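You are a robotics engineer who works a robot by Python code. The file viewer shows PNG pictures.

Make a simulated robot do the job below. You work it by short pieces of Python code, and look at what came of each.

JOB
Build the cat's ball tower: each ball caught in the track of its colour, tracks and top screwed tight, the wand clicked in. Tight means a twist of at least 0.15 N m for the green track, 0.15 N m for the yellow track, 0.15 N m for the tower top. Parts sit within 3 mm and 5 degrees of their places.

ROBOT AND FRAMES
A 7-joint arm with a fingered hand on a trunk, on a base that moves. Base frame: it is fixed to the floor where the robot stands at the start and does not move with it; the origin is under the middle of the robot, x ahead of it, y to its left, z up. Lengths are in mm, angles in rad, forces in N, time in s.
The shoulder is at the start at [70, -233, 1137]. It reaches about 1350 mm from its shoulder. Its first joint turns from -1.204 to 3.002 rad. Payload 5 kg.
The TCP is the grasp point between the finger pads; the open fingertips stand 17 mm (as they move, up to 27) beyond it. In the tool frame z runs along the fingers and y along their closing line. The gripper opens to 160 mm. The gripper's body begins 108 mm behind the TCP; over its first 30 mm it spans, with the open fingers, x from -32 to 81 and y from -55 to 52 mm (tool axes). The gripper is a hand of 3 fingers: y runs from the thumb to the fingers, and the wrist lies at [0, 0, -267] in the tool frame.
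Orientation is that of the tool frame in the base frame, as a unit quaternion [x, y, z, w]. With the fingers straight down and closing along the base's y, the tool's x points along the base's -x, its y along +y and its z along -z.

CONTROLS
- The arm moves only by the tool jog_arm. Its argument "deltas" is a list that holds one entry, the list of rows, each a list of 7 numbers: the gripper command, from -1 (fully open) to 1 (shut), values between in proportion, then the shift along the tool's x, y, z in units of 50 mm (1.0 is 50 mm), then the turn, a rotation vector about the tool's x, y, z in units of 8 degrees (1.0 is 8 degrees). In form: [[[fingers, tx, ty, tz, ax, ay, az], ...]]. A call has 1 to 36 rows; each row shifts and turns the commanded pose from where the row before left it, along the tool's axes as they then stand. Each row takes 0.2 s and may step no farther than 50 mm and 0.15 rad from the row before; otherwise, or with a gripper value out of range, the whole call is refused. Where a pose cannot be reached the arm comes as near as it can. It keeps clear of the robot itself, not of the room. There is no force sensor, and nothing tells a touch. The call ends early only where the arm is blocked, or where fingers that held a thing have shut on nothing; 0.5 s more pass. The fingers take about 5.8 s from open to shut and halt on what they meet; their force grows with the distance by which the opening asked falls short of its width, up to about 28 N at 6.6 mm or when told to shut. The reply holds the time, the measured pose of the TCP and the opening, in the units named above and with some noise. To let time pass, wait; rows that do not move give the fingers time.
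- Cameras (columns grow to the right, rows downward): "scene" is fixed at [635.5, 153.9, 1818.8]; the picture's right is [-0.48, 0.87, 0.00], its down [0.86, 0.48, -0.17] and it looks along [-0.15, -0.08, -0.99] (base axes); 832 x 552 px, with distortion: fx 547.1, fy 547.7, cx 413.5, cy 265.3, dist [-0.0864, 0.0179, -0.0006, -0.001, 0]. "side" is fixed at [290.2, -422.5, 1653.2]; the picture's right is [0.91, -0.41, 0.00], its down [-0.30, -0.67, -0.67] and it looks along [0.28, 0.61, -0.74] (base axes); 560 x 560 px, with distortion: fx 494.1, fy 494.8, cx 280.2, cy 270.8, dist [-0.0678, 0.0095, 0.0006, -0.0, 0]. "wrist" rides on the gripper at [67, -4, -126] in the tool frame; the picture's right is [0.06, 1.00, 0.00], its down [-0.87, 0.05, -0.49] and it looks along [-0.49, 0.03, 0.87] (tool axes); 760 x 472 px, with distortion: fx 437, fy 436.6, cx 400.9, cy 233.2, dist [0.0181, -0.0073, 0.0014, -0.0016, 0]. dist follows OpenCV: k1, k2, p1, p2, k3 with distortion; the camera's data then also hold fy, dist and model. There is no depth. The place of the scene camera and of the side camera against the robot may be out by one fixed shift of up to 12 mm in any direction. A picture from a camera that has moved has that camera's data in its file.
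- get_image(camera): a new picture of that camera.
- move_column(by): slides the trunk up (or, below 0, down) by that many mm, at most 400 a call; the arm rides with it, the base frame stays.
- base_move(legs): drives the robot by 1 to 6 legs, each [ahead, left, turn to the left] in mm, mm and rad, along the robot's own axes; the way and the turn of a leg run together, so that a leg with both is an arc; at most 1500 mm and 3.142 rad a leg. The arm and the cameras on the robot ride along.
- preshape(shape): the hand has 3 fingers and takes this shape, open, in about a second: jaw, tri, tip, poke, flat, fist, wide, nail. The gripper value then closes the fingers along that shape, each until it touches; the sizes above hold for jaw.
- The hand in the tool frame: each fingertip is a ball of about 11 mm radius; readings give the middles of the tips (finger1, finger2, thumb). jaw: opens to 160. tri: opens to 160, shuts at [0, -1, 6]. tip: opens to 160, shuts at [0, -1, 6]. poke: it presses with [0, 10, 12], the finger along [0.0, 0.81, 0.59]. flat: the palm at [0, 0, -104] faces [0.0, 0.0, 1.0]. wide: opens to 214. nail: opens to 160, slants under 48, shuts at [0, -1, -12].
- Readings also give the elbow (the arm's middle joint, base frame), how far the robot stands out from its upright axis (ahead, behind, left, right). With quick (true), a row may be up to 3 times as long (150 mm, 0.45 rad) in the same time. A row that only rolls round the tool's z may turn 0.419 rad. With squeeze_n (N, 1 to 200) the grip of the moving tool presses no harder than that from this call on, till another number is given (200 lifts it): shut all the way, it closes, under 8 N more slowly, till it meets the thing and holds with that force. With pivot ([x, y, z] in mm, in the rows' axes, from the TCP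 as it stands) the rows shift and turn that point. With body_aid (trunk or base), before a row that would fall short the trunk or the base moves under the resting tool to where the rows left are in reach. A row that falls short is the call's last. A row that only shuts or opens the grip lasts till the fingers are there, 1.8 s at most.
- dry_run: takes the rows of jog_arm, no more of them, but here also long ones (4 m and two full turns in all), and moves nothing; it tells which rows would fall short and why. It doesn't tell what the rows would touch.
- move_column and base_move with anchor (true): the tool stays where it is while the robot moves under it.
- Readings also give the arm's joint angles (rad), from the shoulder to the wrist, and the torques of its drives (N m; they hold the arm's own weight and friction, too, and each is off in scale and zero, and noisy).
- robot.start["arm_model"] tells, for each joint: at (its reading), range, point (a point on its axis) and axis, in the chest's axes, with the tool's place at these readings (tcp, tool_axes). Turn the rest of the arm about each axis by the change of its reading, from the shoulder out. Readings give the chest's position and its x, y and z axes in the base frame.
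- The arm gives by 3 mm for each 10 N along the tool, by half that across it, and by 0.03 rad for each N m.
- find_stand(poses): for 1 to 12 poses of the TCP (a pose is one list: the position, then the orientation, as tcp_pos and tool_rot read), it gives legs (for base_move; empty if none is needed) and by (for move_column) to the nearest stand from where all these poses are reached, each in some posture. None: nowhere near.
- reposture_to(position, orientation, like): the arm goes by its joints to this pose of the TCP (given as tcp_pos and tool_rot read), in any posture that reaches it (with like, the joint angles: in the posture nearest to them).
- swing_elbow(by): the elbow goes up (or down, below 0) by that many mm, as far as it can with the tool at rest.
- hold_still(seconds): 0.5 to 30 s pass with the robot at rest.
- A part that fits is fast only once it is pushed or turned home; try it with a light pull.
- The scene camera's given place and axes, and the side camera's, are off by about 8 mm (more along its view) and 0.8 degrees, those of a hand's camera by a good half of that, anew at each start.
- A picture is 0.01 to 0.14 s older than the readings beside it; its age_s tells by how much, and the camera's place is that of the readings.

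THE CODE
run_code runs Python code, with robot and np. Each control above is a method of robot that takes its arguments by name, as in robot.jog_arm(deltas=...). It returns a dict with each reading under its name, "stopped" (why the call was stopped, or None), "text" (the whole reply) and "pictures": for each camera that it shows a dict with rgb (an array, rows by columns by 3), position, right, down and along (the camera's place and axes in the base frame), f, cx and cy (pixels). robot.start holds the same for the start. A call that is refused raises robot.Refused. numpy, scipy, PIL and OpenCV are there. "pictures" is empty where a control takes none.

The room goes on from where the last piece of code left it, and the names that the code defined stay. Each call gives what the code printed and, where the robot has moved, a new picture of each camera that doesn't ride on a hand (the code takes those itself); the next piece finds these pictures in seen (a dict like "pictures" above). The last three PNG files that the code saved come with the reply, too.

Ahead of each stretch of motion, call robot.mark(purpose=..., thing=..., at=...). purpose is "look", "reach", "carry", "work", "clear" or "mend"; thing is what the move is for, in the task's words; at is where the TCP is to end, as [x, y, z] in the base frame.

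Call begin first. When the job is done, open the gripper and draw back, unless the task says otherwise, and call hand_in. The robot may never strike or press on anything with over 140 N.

Request:
begin()

```text
The code runs in /workdir/runs/start0.
time: 0.0
tcp_pos: [637.2, -288.1, 1085.0]
tool_rot: [0.0, 1.0, 0.001, -0.002]
finger_gap: 159.9
shape: jaw
fingertips: [[14.1, 90.1, 7.5], [-15.4, 90.5, 7.8], [0.6, -92.2, 5.0]]
joint angles: [2.466, 0.792, -2.093, 2.032, -1.461, 0.597, 1.108]
joint torques: [38.58, -20.4, 12.28, -12.63, -0.3, -0.14, -0.15]
elbow: [344.7, -607.5, 1450.8]
trunk travel left (down, up): [-527.0, 413.0]
robot x, y, heading: [-0.6, -0.0, 0.008]
stands out: [701.0, 280.0, 280.0, 711.0]
chest position: [4.4, -4.9, 1136.2]
chest axes: [[1.0, 0.0, -0.0036], [0.0, 1.0, 0.0043], [0.0036, -0.0043, 1.0]]
at 0 s; pictures: scene, side
```

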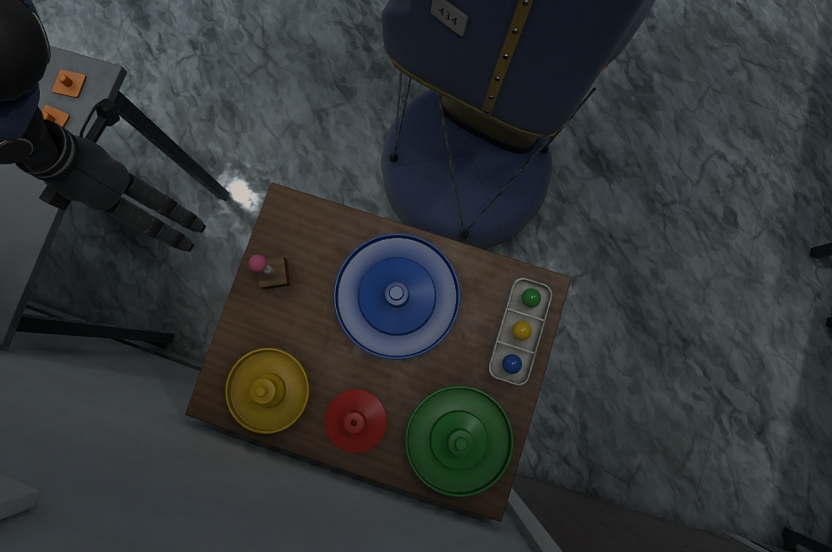

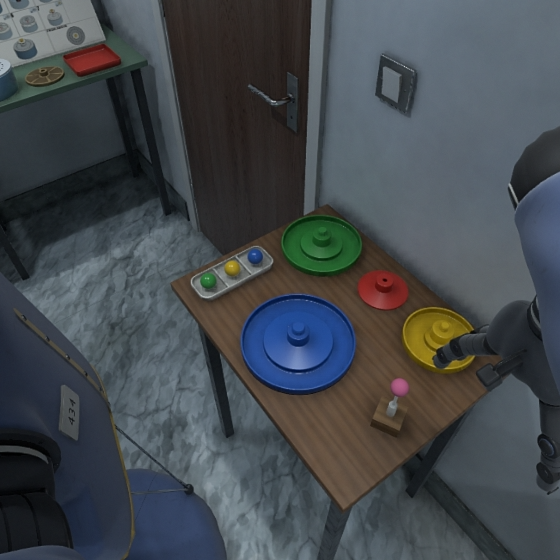

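```python
import cv2, numpy as np
from PIL import Image
s=robot.start
for k,v in s.items():
    if k not in('pictures',): print(k, v)
for k,p in s['pictures'].items():
    print(k,{a:b for a,b in p.items() if a!='rgb'})
def crop(p,x0,y0,x1,y1,sc,name,gain=1.0):
    im=p['rgb'] if isinstance(p,dict) else p
    c=im[y0:y1,x0:x1].astype(np.float32)*gain
    c=cv2.resize(c,None,fx=sc,fy=sc,interpolation=cv2.INTER_CUBIC)
    Image.fromarray(np.clip(c,0,255).astype(np.uint8)).save(name)
crop(s['pictures']['scene'],170,170,590,530,3,'a.png',1.8)
crop(s['pictures']['side'],160,190,510,470,4,'b.png',1.4)
w=robot.get_image(camera='wrist')
print(w.keys())
Image.fromarray(w['pictures']['wrist']['rgb']).save('c.png')
print({a:b for a,b in w['pictures']['wrist'].items() if a!='rgb'})
```

```text
stopped None
text time: 0.0
tcp_pos: [637.2, -288.1, 1085.0]
tool_rot: [0.0, 1.0, 0.001, -0.002]
finger_gap: 159.9
shape: jaw
fingertips: [[14.1, 90.1, 7.5], [-15.4, 90.5, 7.8], [0.6, -92.2, 5.0]]
joint angles: [2.466, 0.792, -2.093, 2.032, -1.461, 0.597, 1.108]
joint torques: [38.58, -20.4, 12.28, -12.63, -0.3, -0.14, -0.15]
elbow: [344.7, -607.5, 1450.8]
trunk travel left (down, up): [-527.0, 413.0]
robot x, y, heading: [-0.6, -0.0, 0.008]
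stands out: [701.0, 280.0, 280.0, 711.0]
chest position: [4.4, -4.9, 1136.2]
chest axes: [[1.0, 0.0, -0.0036], [0.0, 1.0, 0.0043], [0.0036, -0.0043, 1.0]]
time 0.0
tcp_pos [637.2, -288.1, 1085.0]
tool_rot [0.0, 1.0, 0.001, -0.002]
finger_gap 159.9
shape jaw
fingertips [[14.1, 90.1, 7.5], [-15.4, 90.5, 7.8], [0.6, -92.2, 5.0]]
joint angles [2.466, 0.792, -2.093, 2.032, -1.461, 0.597, 1.108]
joint torques [38.58, -20.4, 12.28, -12.63, -0.3, -0.14, -0.15]
elbow [344.7, -607.5, 1450.8]
trunk travel left (down, up) [-527.0, 413.0]
robot x, y, heading [-0.6, -0.0, 0.008]
stands out [701.0, 280.0, 280.0, 711.0]
chest position [4.4, -4.9, 1136.2]
chest axes [[1.0, 0.0, -0.0036], [0.0, 1.0, 0.0043], [0.0036, -0.0043, 1.0]]
arm_model {'at': [2.46528, 0.79238, -2.093, 2.03226, -1.46084, 0.59743, 1.10898], 'range': [[-1.15192, 2.96706], [-0.40143, 2.56563], [-2.56563, 2.56563], [0.03491, 2.51327], [-1.46608, 1.46608], [-2.00713, 2.00713], [-3.00197, 3.00197]], 'point': [[66.0, -140.3, 1.4], [66.0, -228.3, 1.8], [139.7, -347.8, 94.8], [340.9, -603.8, 318.3], [580.2, -252.1, 299.7], [628.1, -276.3, 222.3], [628.5, -276.7, 167.3]], 'axis': [[0.0, -1.0, 0.0043], [0.7821, -0.0027, -0.6231], [0.4376, -0.7096, 0.5523], [-0.4566, 0.3537, 0.8163], [0.7367, -0.364, 0.5699], [0.4456, 0.8952, -0.0042], [0.0061, -0.0077, -1.0]], 'slides': [False, False, False, False, False, False, False], 'tcp': [629.8, -278.4, -44.4], 'tool_axes': [[-1.0, 0.0, -0.0061], [0.0, 1.0, -0.0077], [0.0061, -0.0077, -1.0]]}
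scene {'position': array([ 635.5,  153.9, 1818.8]), 'right': array([-0.4848,  0.8746,  0.    ]), 'down': array([ 0.8624,  0.478 , -0.1668]), 'along': array([-0.1459, -0.0809, -0.986 ]), 'f': 547.1, 'cx': 413.5, 'cy': 265.3, 'fy': 547.7, 'dist': array([-0.0864,  0.0179, -0.0006, -0.001 ,  0.    ]), 'model': 'radial', 'age_s': 0.027}
wrist {'position': array([ 571. , -291.7, 1210.4]), 'right': array([-6.100e-02,  9.982e-01, -4.000e-04]), 'down': array([0.8702, 0.0534, 0.4899]), 'along': array([ 0.489 ,  0.0295, -0.8718]), 'f': 437.0, 'cx': 400.9, 'cy': 233.2, 'fy': 436.6, 'dist': array([ 0.0181, -0.0073,  0.0014, -0.0016,  0.    ]), 'model': 'radial', 'age_s': 0.036}
side {'position': array([ 290.2, -422.5, 1653.2]), 'right': array([ 0.9114, -0.4116,  0.    ]), 'down': array([-0.3045, -0.6743, -0.6728]), 'along': array([ 0.2769,  0.6132, -0.7398]), 'f': 494.1, 'cx': 280.2, 'cy': 270.8, 'fy': 494.8, 'dist': array([-0.0678,  0.0095,  0.0006, -0.    ,  0.    ]), 'model': 'radial', 'age_s': 0.041}
dict_keys(['stopped', 'text', 'taken', 'pictures'])
{'position': array([ 571. , -291.7, 1210.4]), 'right': array([-6.100e-02,  9.982e-01, -4.000e-04]), 'down': array([0.8702, 0.0534, 0.4899]), 'along': array([ 0.489 ,  0.0295, -0.8718]), 'f': 437.0, 'cx': 400.9, 'cy': 233.2, 'fy': 436.6, 'dist': array([ 0.0181, -0.0073,  0.0014, -0.0016,  0.    ]), 'model': 'radial', 'age_s': 0.036}
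at 0 s; pictures: a.png, b.png, c.png
```

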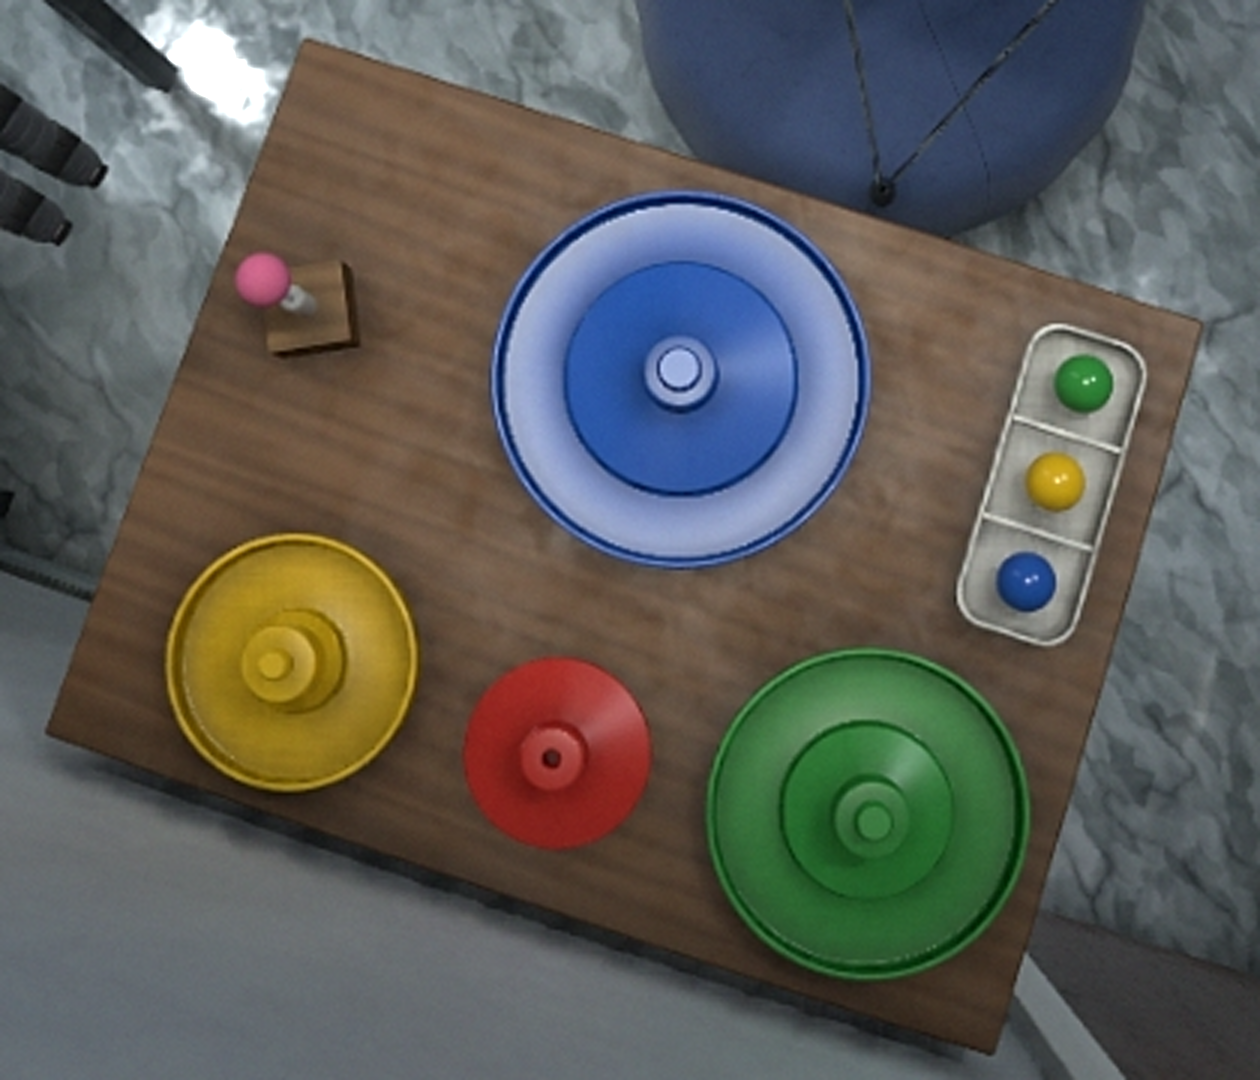

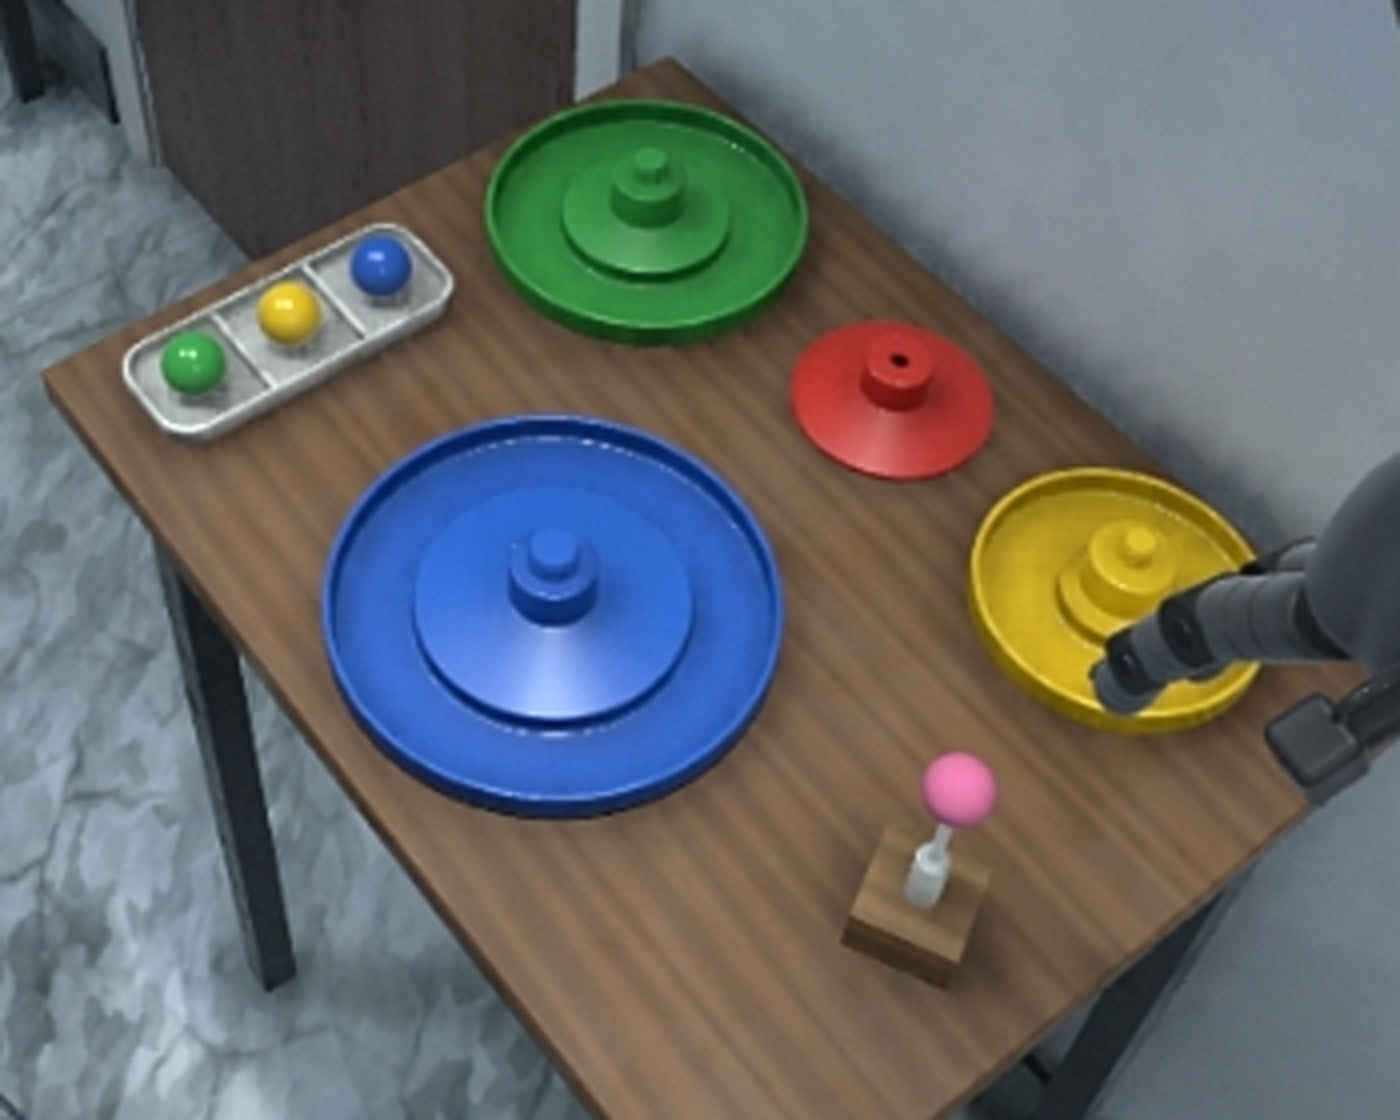

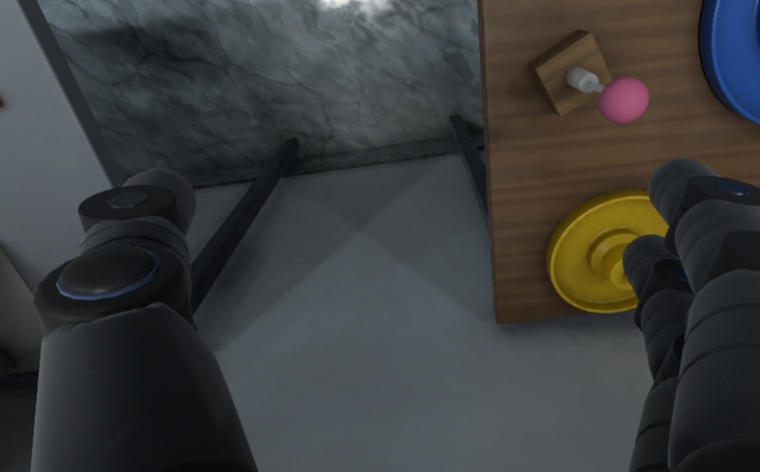

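```python
from scipy.spatial.transform import Rotation as Rot
from scipy.optimize import least_squares
def avg(cam,n=6):
    ps=[robot.get_image(camera=cam)['pictures'][cam] for _ in range(n)]
    p=dict(ps[-1]); p['rgb']=np.mean([q['rgb'].astype(np.float32) for q in ps],0)
    for k in('position','right','down','along'): p[k]=np.mean([q[k] for q in ps],0)
    return p
def KM(p): return np.array([[p['f'],0,p['cx']],[0,p['fy'],p['cy']],[0,0,1.]])
def RM(p):
    R=np.array([p['right'],p['down'],p['along']],float); u,_,vt=np.linalg.svd(R); return u@vt
def ray(p,uv):
    n=cv2.undistortPoints(np.array([[uv]],float),KM(p),np.array(p['dist'],float))[0,0]
    d=RM(p).T@np.array([n[0],n[1],1.]); return np.array(p['position'],float),d/np.linalg.norm(d)
def proj(p,X):
    X=np.atleast_2d(np.array(X,float)); c=(X-p['position'])@RM(p).T
    x=c[:,0]/c[:,2]; y=c[:,1]/c[:,2]; k1,k2,p1,p2,k3=p['dist']; r2=x*x+y*y
    rad=1+k1*r2+k2*r2*r2+k3*r2**3
    xd=x*rad+2*p1*x*y+p2*(r2+2*x*x); yd=y*rad+p1*(r2+2*y*y)+2*p2*x*y
    return np.stack([p['f']*xd+p['cx'],p['fy']*yd+p['cy']],1)
def tri(*obs):
    A=np.zeros((3,3));b=np.zeros(3);rs=[]
    for p,uv in obs:
        o,d=ray(p,uv);M=np.eye(3)-np.outer(d,d);A+=M;b+=M@o;rs.append((o,M))
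    X=np.linalg.solve(A,b); return X,[round(float(np.linalg.norm(M@(X-o))),1) for o,M in rs]
def onz(p,uv,z):
    o,d=ray(p,uv); return o+d*(z-o[2])/d[2]
np.set_printoptions(precision=2,suppress=True,linewidth=150)
S0=avg('scene');D0=avg('side');W0=avg('wrist')
a=lambda x,y:((x+.5)/3-.5+170,(y+.5)/3-.5+170)
b=lambda x,y:((x+.5)/4-.5+160,(y+.5)/4-.5+190)
F={'bluestud':(a(679,367),b(553,548)),'greenstud':(a(874,822),b(650,160)),'yellowstud':(a(271,663),b(1139,540)),'redhole':(a(551,758),b(899,360)),
'pink':(a(263,279),b(960,790)),'gball':(a(1084,383),b(193,363)),'yball':(a(1055,481),b(288,313)),'bball':(a(1026,581),b(381,266)),
'c1':(a(1203,322),b(42,372)),'c2':(a(994,1055),b(671,57)),'c3':(a(304,39),(342,509))}
for k,(u,v) in F.items(): print(k,*tri((S0,u),(D0,v)))
print(tri((S0,F['pink'][0]),(W0,(624,100))),tri((D0,F['pink'][1]),(W0,(624,100))))
print(tri((S0,a(46,733)),(W0,(497,323))))
crop(D0,230,285,370,400,9,'a.png',1.4)
crop(D0,270,205,420,320,9,'b.png',1.4)
crop(W0,480,0,760,340,4,'c.png',1.8)
```

```text
bluestud [551.69  73.17 878.76] [0.3, 0.3]
greenstud [720.05 292.72 881.47] [1.5, 1.5]
yellowstud [808.84 -44.24 885.76] [0.9, 0.9]
redhole [779.85 117.97 861.99] [1.2, 1.2]
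pink [ 626.4  -143.45  943.73] [0.6, 0.6]
gball [438.84 287.63 843.03] [0.9, 0.9]
yball [499.08 299.1  844.8 ] [1.4, 1.4]
bball [559.6  310.82 845.55] [1.2, 1.2]
c1 [363.74 339.29 816.84] [0.8, 0.8]
c2 [808.62 425.65 825.52] [1.3, 1.3]
c3 [ 479.95 -243.05  822.37] [0.3, 0.3]
(array([ 624.97, -147.96,  928.8 ]), [0.8, 0.8]) (array([ 623.79, -149.35,  943.58]), [5.7, 5.7])
(array([ 925.26, -157.33,  801.43]), [7.2, 7.2])
at 0 s; pictures: a.png, b.png, c.png
```

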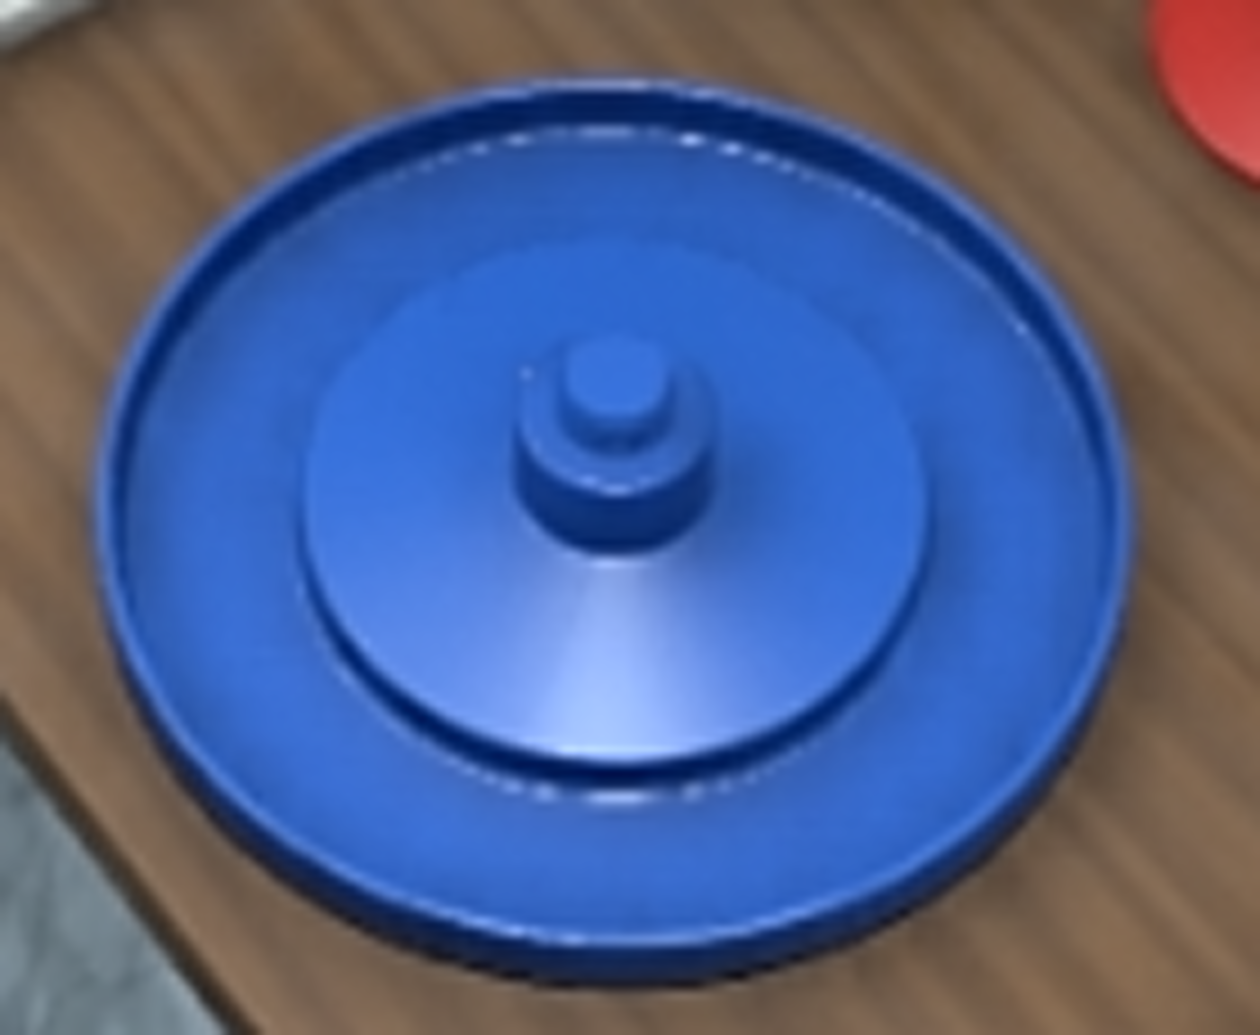

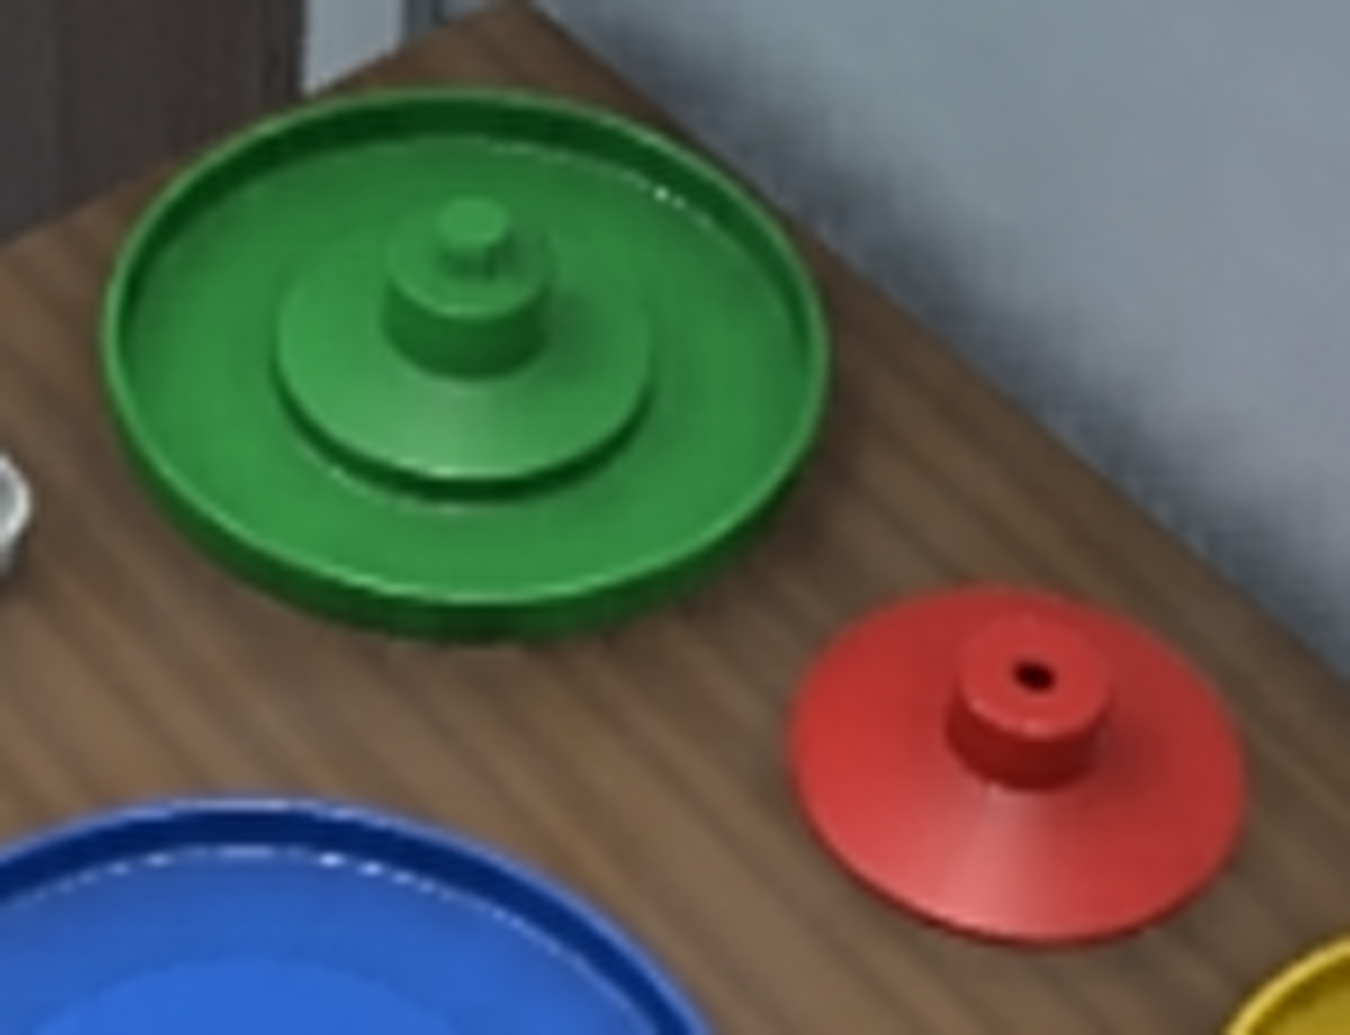

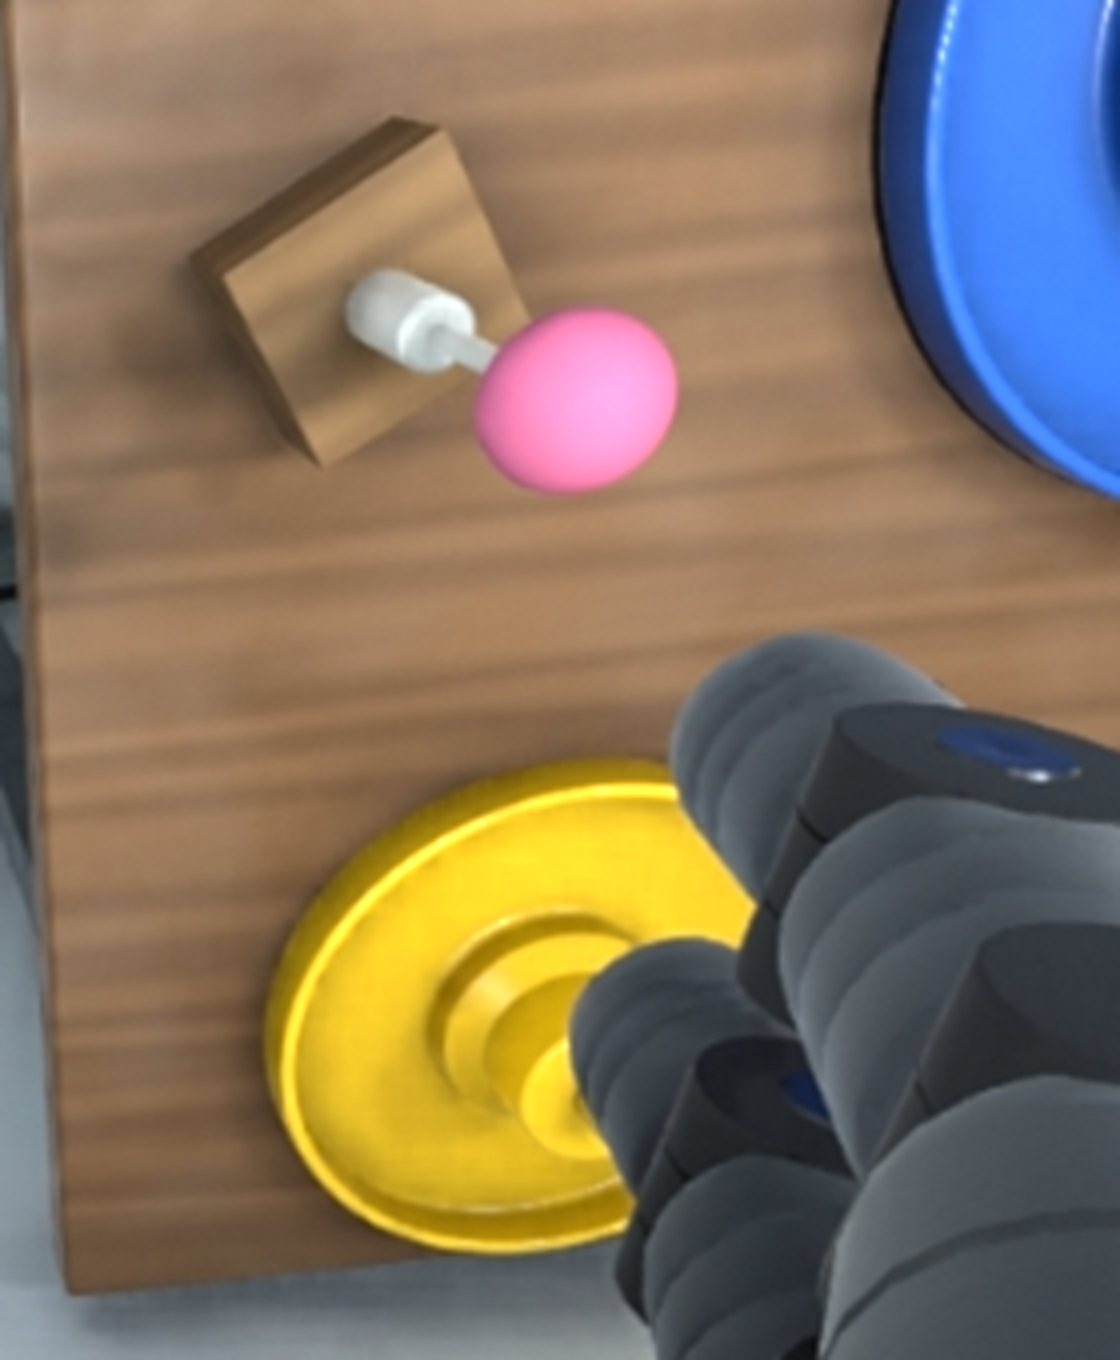

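```python
crop(D0,185,238,280,305,14,'a.png',1.3)
crop(S0,480,270,560,392,10,'b.png',1.8)
crop(D0,362,370,420,442,14,'c.png',1.4)
r=robot.get_image(camera='wrist'); print(r['text'], r['taken'])
print([m for m in dir(robot) if not m.startswith('_')])
```

```text
taken 
['Refused', 'start']
at 0 s; pictures: a.png, b.png, c.png
```

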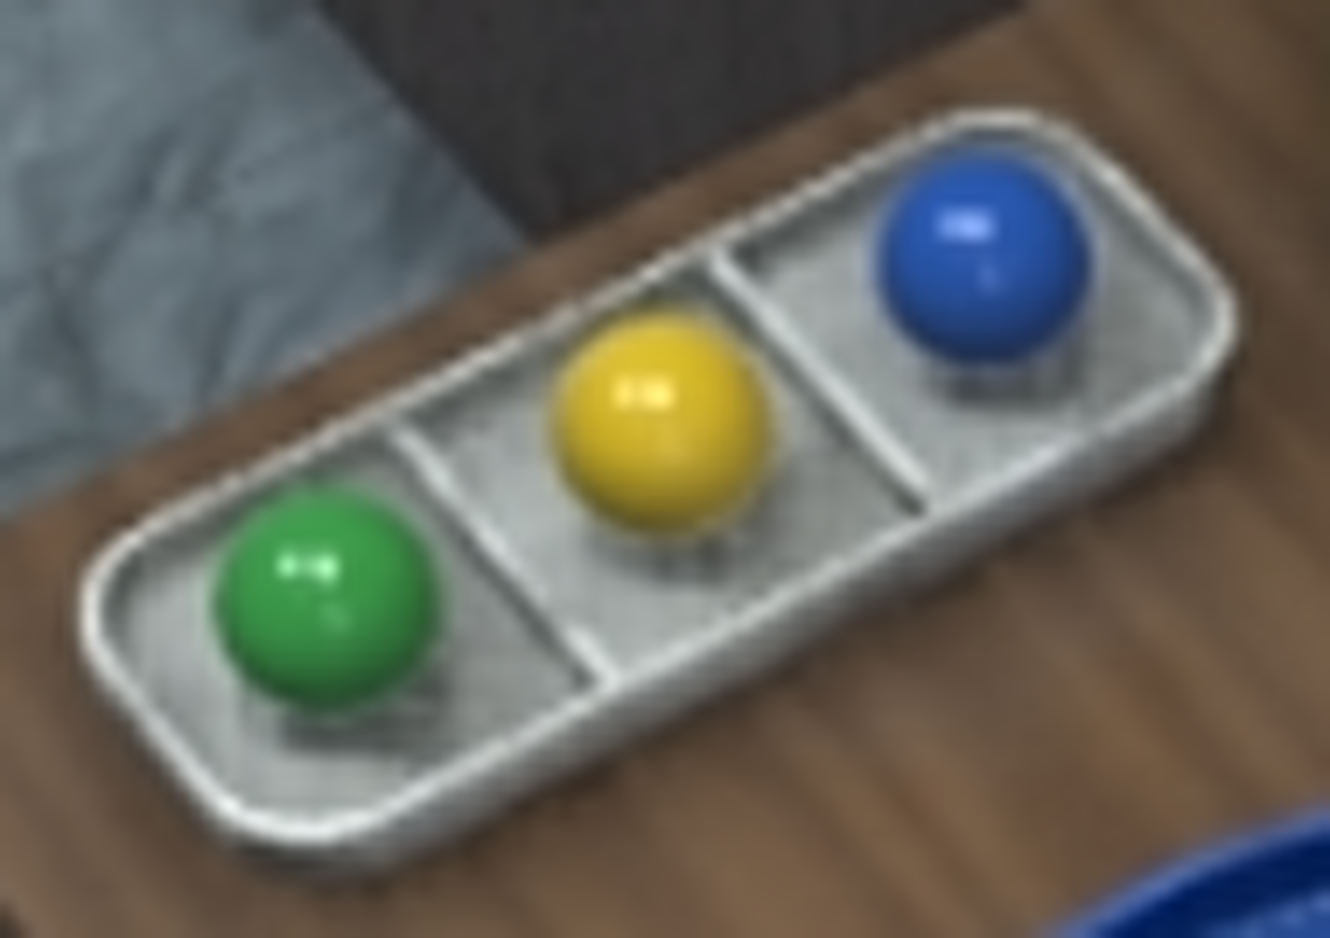

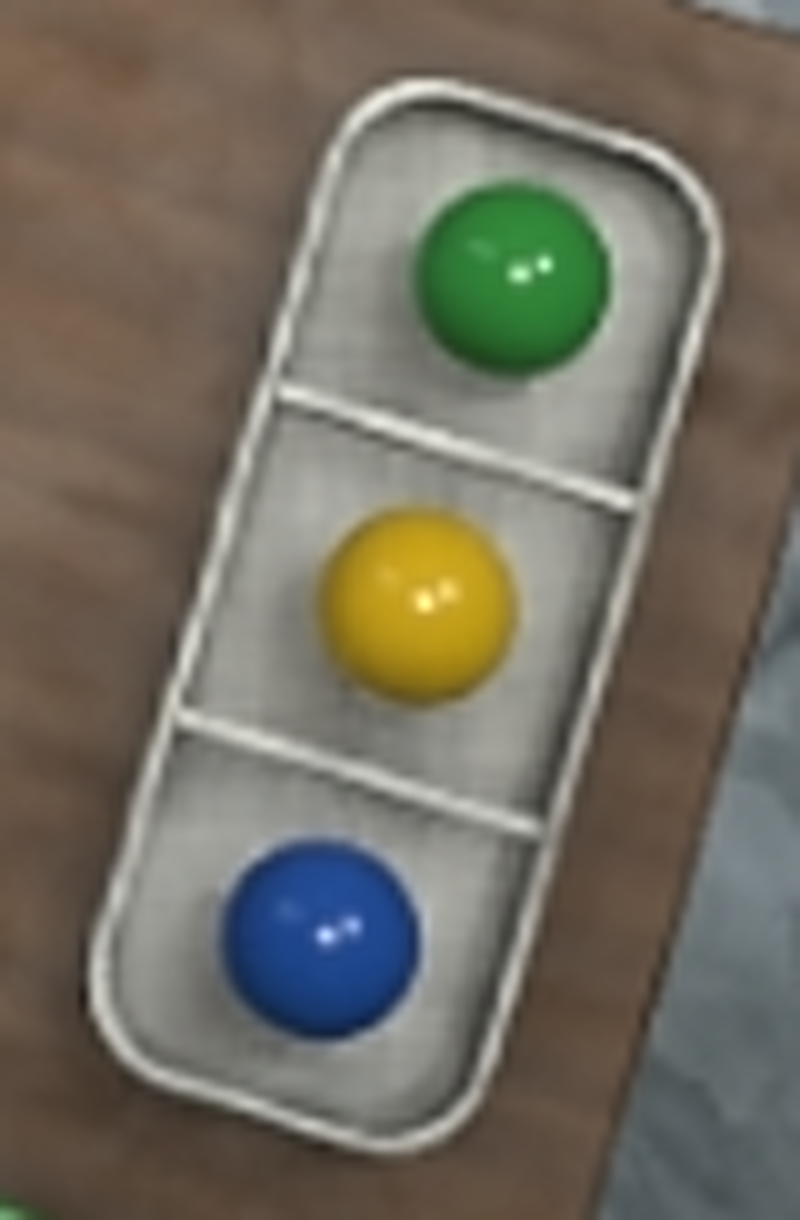

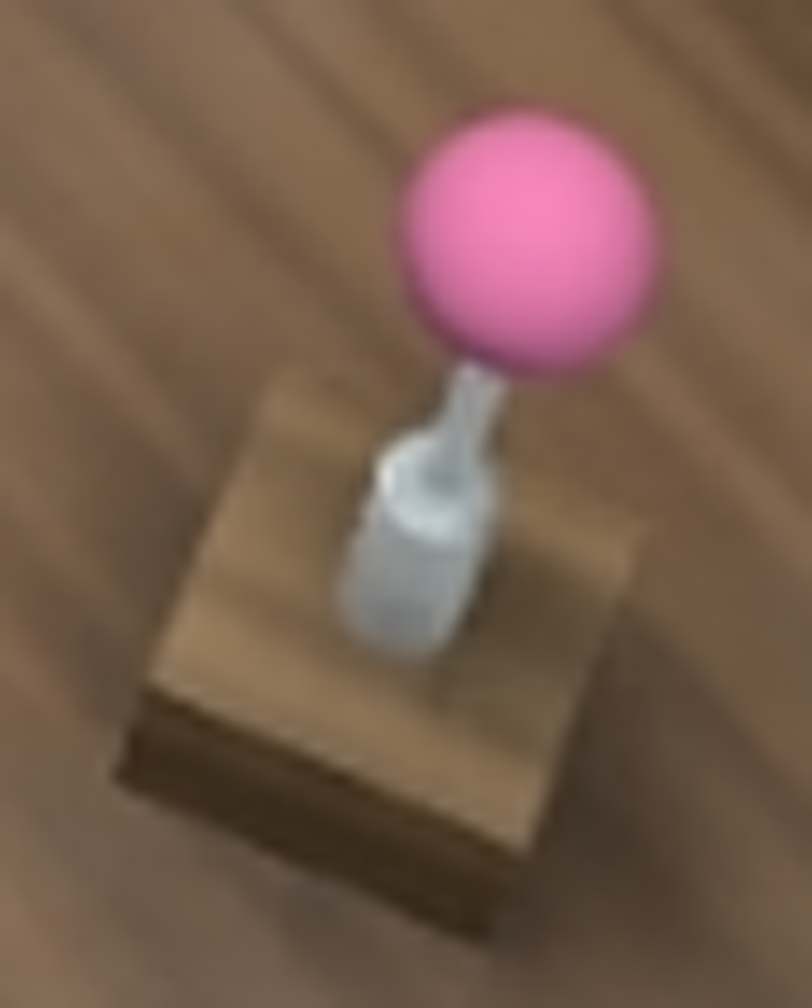

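```python
from scipy.spatial.transform import Slerp
R0=Rot.from_quat([0,1,0,0])
def Rz(deg): return Rot.from_euler('z',deg,degrees=True)
def ori(yaw,tilt=(0,0)): return Rot.from_rotvec(np.radians([tilt[0],tilt[1],0]))*Rz(yaw)*R0
def gv(gap): return float(np.clip(1-gap/80,-1,1))
class St: pass
st=St(); st.p=np.array(s['tcp_pos']); st.R=Rot.from_quat(s['tool_rot']); st.yaw=0.; st.tilt=np.zeros(2); st.g=-1.; st.last=s; LOG=[]
def rows_from(poses,gs,p=None,R=None):
    p=st.p if p is None else p; R=st.R if R is None else R; rows=[]
    for (q,Q),g in zip(poses,gs):
        rows.append([float(g)]+list(map(float,R.inv().apply(q-p)/50))+list(map(float,np.degrees((R.inv()*Q).as_rotvec())/8))); p,R=q,Q
    return rows
def path(wps,v=40,w=8,blend=30,acc=3,endv=None):
    # wps: list of [x,y,z,yaw,(tx,ty)] ; v mm per row, w deg per row ; corners rounded
    P=[np.r_[st.p,st.yaw,st.tilt]]+[np.r_[q,np.zeros(6-len(q))] for q in wps]; P=np.array(P,float)
    pts=[P[0]]
    for i in range(1,len(P)-1):
        l0=np.linalg.norm(P[i,:3]-P[i-1,:3]); l1=np.linalg.norm(P[i+1,:3]-P[i,:3])
        A=P[i]+(P[i-1]-P[i])*min(.5,blend/max(l0,1e-6)); B=P[i]+(P[i+1]-P[i])*min(.5,blend/max(l1,1e-6))
        for t in np.linspace(0,1,15): pts.append((1-t)**2*A+2*t*(1-t)*P[i]+t*t*B)
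    pts.append(P[-1]); pts=np.array(pts); d=np.diff(pts,axis=0)
    c=np.r_[0,np.cumsum(np.maximum(np.linalg.norm(d[:,:3],axis=1)/v,np.linalg.norm(d[:,3:],axis=1)/w)+1e-9)]
    n=1
    while True:
        k=np.arange(n); sp=np.minimum(1,np.minimum((k+1)/(acc+1),(n-k)/(acc+1)))
        if sp.sum()>=c[-1]: break
        n+=1
    u=np.cumsum(sp)/sp.sum()*c[-1]
    return np.stack([np.interp(u,c,pts[:,j]) for j in range(6)],1)
def show(r):
    R=Rot.from_quat(r['tool_rot']); 
    print('t',r['time'],'pos',r['tcp_pos'],'err',np.array(r['tcp_pos'])-st.p,'roterr',np.degrees((R*st.R.inv()).as_rotvec()),'yaw %.1f'%st.yaw,'gap',r['finger_gap'],'stop',r['stopped'])
    print('   q',r['joint angles'],'tau',r['joint torques']); print('   tips',r['fingertips'],'elbow',r['elbow'],'chest',r['chest position'])
def run(T,g=None,dry=False,quiet=False,**kw):
    T=np.array(T,float); g=st.g if g is None else g
    gs=list(g) if hasattr(g,'__len__') else [g]*len(T)
    poses=[(t[:3].copy(),ori(t[3],t[4:6])) for t in T]; rows=rows_from(poses,gs)
    if dry: r=robot.dry_run(deltas=[rows]); print(len(rows),r['text']); return r
    r=robot.jog_arm(deltas=[rows],**kw)
    st.p,st.R=poses[-1]; st.yaw=T[-1,3]; st.tilt=T[-1,4:6].copy(); st.g=gs[-1]; st.last=r; LOG.append((T[-1].copy(),r))
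    if not quiet or r['stopped']: show(r)
    if r['stopped']: print(r['text'])
    return r
run(path([[560,311,980,11],[560,311,850,11]]),dry=True)
for nm,P in dict(tower=[552,73,900],green=[720,293,860],yellow=[809,-44,860],red=[780,118,850],gball=[439,288,845],wand=[626,-145,860]).items():
    for yaw in(0,150):
        print(nm,yaw,robot.find_stand(poses=[P+list(ori(yaw).as_quat())])['text'].replace('\n',' '))
        run(path([[P[0],P[1],1000,yaw],P+[yaw]],v=50,w=8.5,acc=1),dry=True)
```

```text
22 every row is in reach
fingertips at the last pose, as now bent (base frame): [[529.0, 397.0, 843.0], [558.0, 403.0, 843.0], [578.0, 222.0, 845.0]]
tower 0 legs: [] by: 0.0
11 every row is in reach
fingertips at the last pose, as now bent (base frame): [[537.0, 164.0, 893.0], [567.0, 164.0, 893.0], [552.0, -18.0, 896.0]]
tower 150 legs: [] by: 0.0
21 every row is in reach
fingertips at the last pose, as now bent (base frame): [[520.0, -11.0, 894.0], [494.0, 4.0, 894.0], [598.0, 154.0, 896.0]]
green 0 legs: [] by: 0.0
16 every row is in reach
fingertips at the last pose, as now bent (base frame): [[705.0, 384.0, 853.0], [735.0, 384.0, 853.0], [720.0, 202.0, 856.0]]
green 150 legs: [] by: 0.0
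22 every row is in reach
fingertips at the last pose, as now bent (base frame): [[688.0, 209.0, 854.0], [662.0, 224.0, 854.0], [766.0, 374.0, 856.0]]
yellow 0 legs: [] by: 0.0
10 every row is in reach
fingertips at the last pose, as now bent (base frame): [[794.0, 47.0, 854.0], [824.0, 47.0, 854.0], [809.0, -135.0, 856.0]]
yellow 150 legs: [] by: 0.0
22 every row is in reach
fingertips at the last pose, as now bent (base frame): [[777.0, -129.0, 854.0], [751.0, -114.0, 854.0], [855.0, 36.0, 856.0]]
red 0 legs: [] by: 0.0
13 every row is in reach
fingertips at the last pose, as now bent (base frame): [[765.0, 209.0, 844.0], [795.0, 209.0, 844.0], [780.0, 27.0, 846.0]]
red 150 legs: [] by: 0.0
22 every row is in reach
fingertips at the last pose, as now bent (base frame): [[748.0, 34.0, 845.0], [722.0, 49.0, 845.0], [827.0, 199.0, 847.0]]
gball 0 legs: [] by: 0.0
17 every row is in reach
fingertips at the last pose, as now bent (base frame): [[424.0, 379.0, 837.0], [454.0, 379.0, 837.0], [439.0, 197.0, 839.0]]
gball 150 legs: [] by: 0.0
22 every row is in reach
fingertips at the last pose, as now bent (base frame): [[407.0, 204.0, 837.0], [381.0, 219.0, 837.0], [485.0, 369.0, 839.0]]
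wand 0 legs: [] by: 0.0
8 every row is in reach
fingertips at the last pose, as now bent (base frame): [[611.0, -54.0, 854.0], [641.0, -54.0, 854.0], [626.0, -236.0, 856.0]]
wand 150 legs: [] by: 0.0
21 every row is in reach
fingertips at the last pose, as now bent (base frame): [[594.0, -229.0, 854.0], [568.0, -214.0, 854.0], [672.0, -64.0, 856.0]]
at 0 s; pictures: scene, side
```

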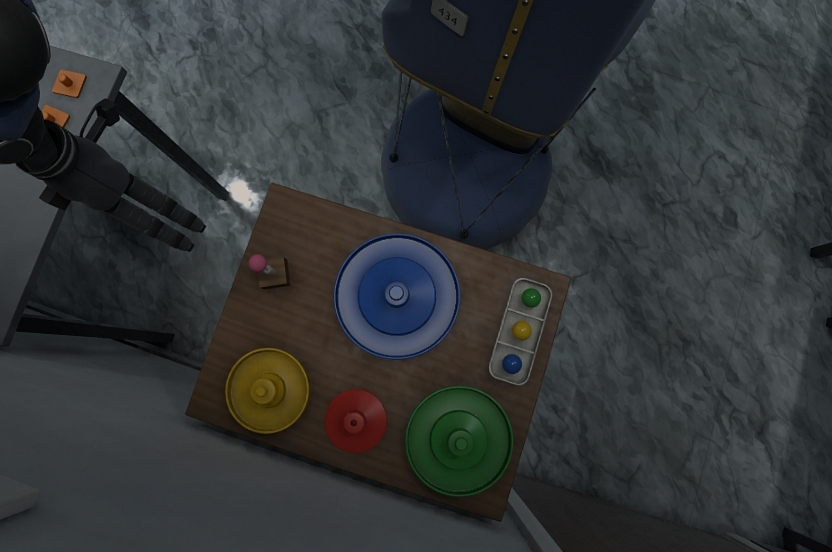

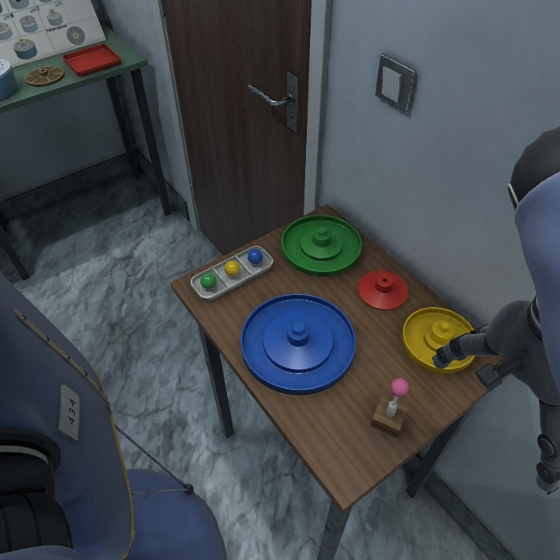

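```python
V={}
def snap(name,fixed=False,n=4):
    V[name]=avg('wrist',n); V[name]['r']=st.last; V[name]['cmd']=(st.p.copy(),st.R)
    if fixed:
        for c in('scene','side'):
            V[name+'_'+c]=avg(c,n); V[name+'_'+c]['r']=st.last; V[name+'_'+c]['cmd']=(st.p.copy(),st.R)
    crop(V[name],0,0,760,472,2,'w.png',1.5); return V[name]
V['w0']=W0; W0['r']=s; W0['cmd']=(st.p.copy(),st.R)
robot.mark(purpose='reach',thing='blue ball',at=[560,311,850])
run(path([[575,40,1015,6]]),g=gv(56))
snap('w1',True)
```

```text
t 3.5 pos [575.5, 43.5, 1014.8] err [ 0.5  3.5 -0.2] roterr [-0.11 -0.01 -0.16] yaw 6.0 gap 55.7 stop None
   q [2.311, 0.307, -1.895, 2.094, -1.138, 0.562, 1.693] tau [44.39, 1.76, 10.77, -12.98, -0.32, -0.13, -0.12]
   tips [[15.3, 38.3, 6.1], [-14.3, 38.0, 6.0], [0.1, -38.8, 4.9]] elbow [482.2, -369.6, 1495.2] chest [4.3, -2.5, 1137.3]
at 4 s; pictures: scene, side, w.png
```

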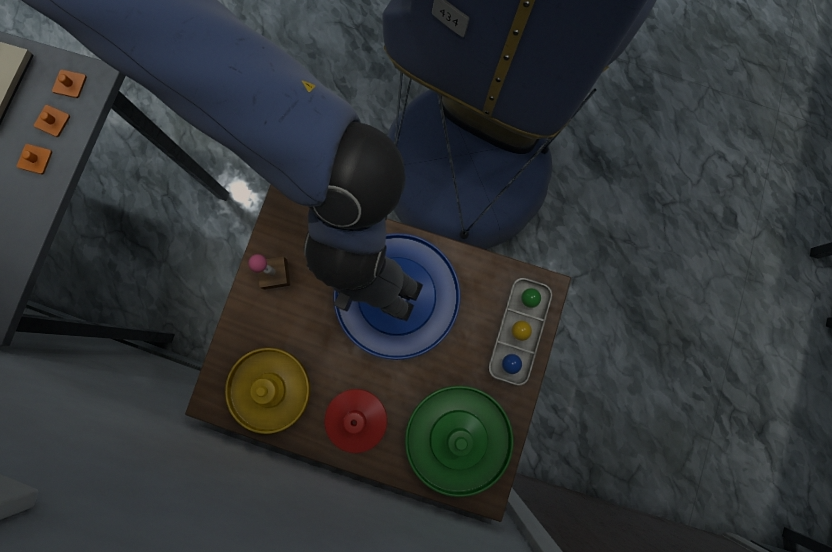

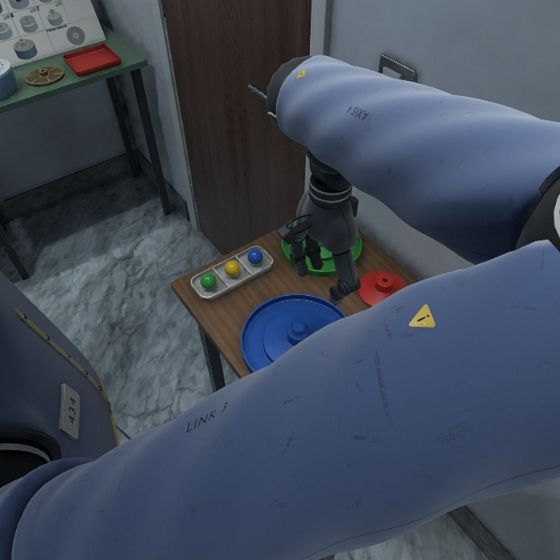

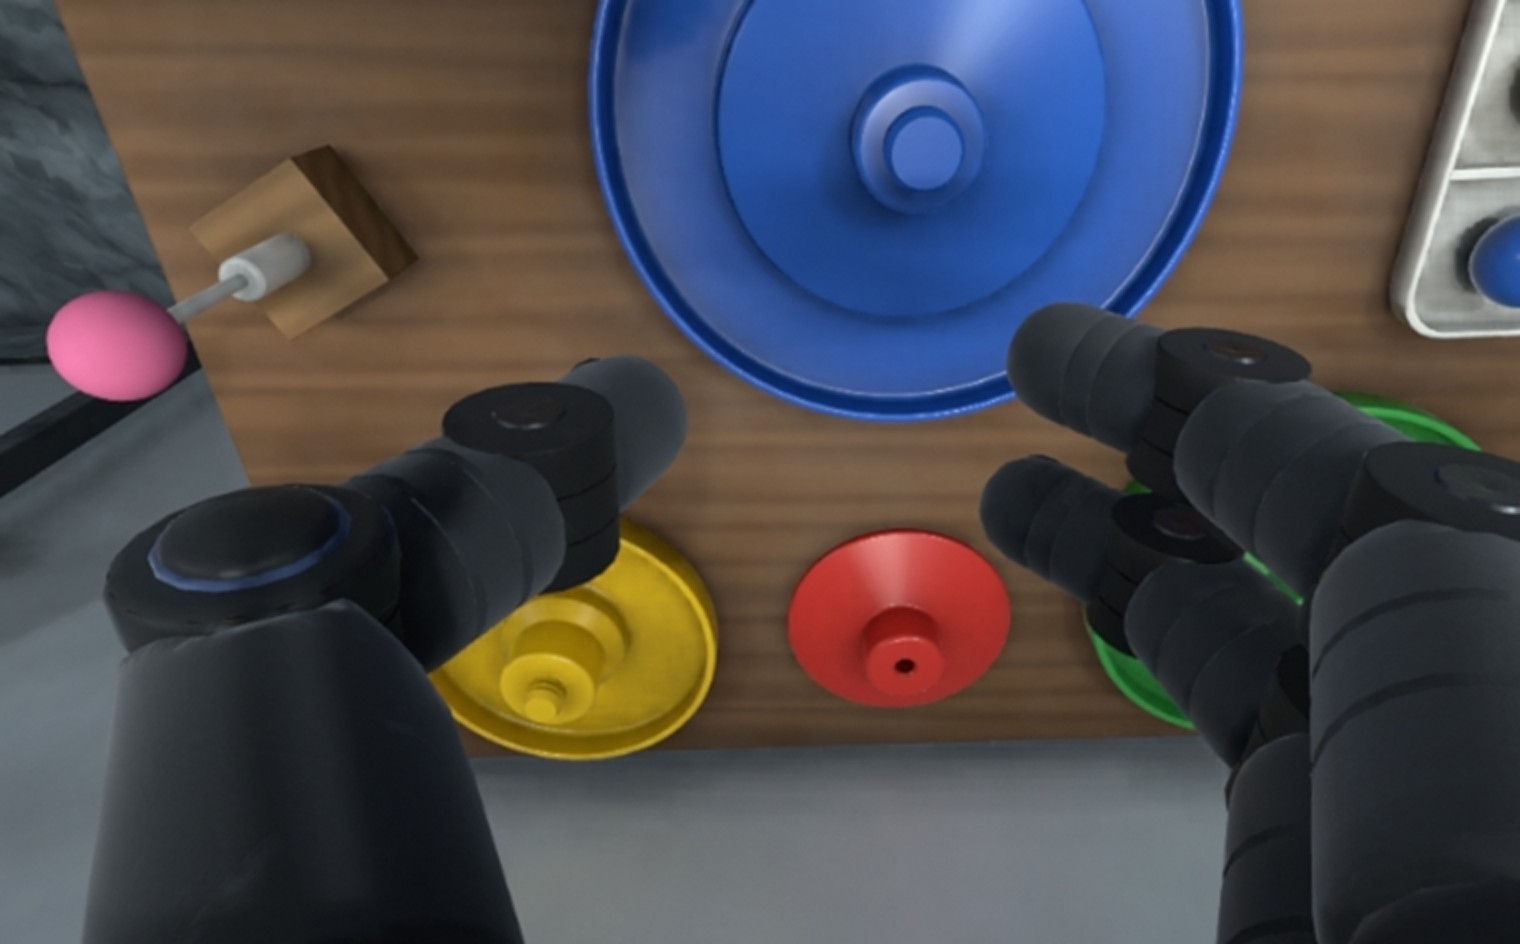

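```python
run(path([[557,300,940,11]]),g=gv(56))
snap('w2',True)
for k in('w0','w1','w2'):
    p=V[k]; r=p['r']; R=Rot.from_quat(r['tool_rot']); print(k,R.inv().apply(p['position']-np.array(r['tcp_pos'])),R.inv().apply(p['right']),R.inv().apply(p['along']))
print([robot.get_image(camera='wrist')['pictures']['wrist']['position'] for _ in range(4)])
print(S0['position'],V['w2_scene']['position'])
```

```text
t 6.2 pos [557.3, 300.9, 939.4] err [ 0.3  0.9 -0.6] roterr [-0.34 -0.03  0.02] yaw 11.0 gap 55.7 stop None
   q [2.189, -0.155, -1.852, 1.758, -1.08, 0.527, 1.766] tau [45.37, 18.67, 11.77, -12.16, -0.19, -0.23, -0.1]
   tips [[15.3, 38.3, 6.1], [-14.3, 38.0, 6.0], [0.1, -38.8, 4.9]] elbow [522.6, -114.4, 1443.5] chest [3.7, -0.5, 1135.3]
w0 [  66.7    -3.35 -125.14] [0.06 1.   0.  ] [-0.49  0.03  0.87]
w1 [  67.39   -5.42 -126.78] [ 0.06  1.   -0.  ] [-0.49  0.03  0.87]
w2 [  67.16   -2.56 -125.95] [ 0.06  1.   -0.  ] [-0.49  0.03  0.87]
[array([ 491.8,  286.3, 1065.4]), array([ 491.8,  286.3, 1065.4]), array([ 491.8,  286.3, 1065.4]), array([ 491.8,  286.3, 1065.4])]
[ 635.5  153.9 1818.8] [ 635.5  153.9 1818.8]
at 6 s; pictures: scene, side, w.png
```

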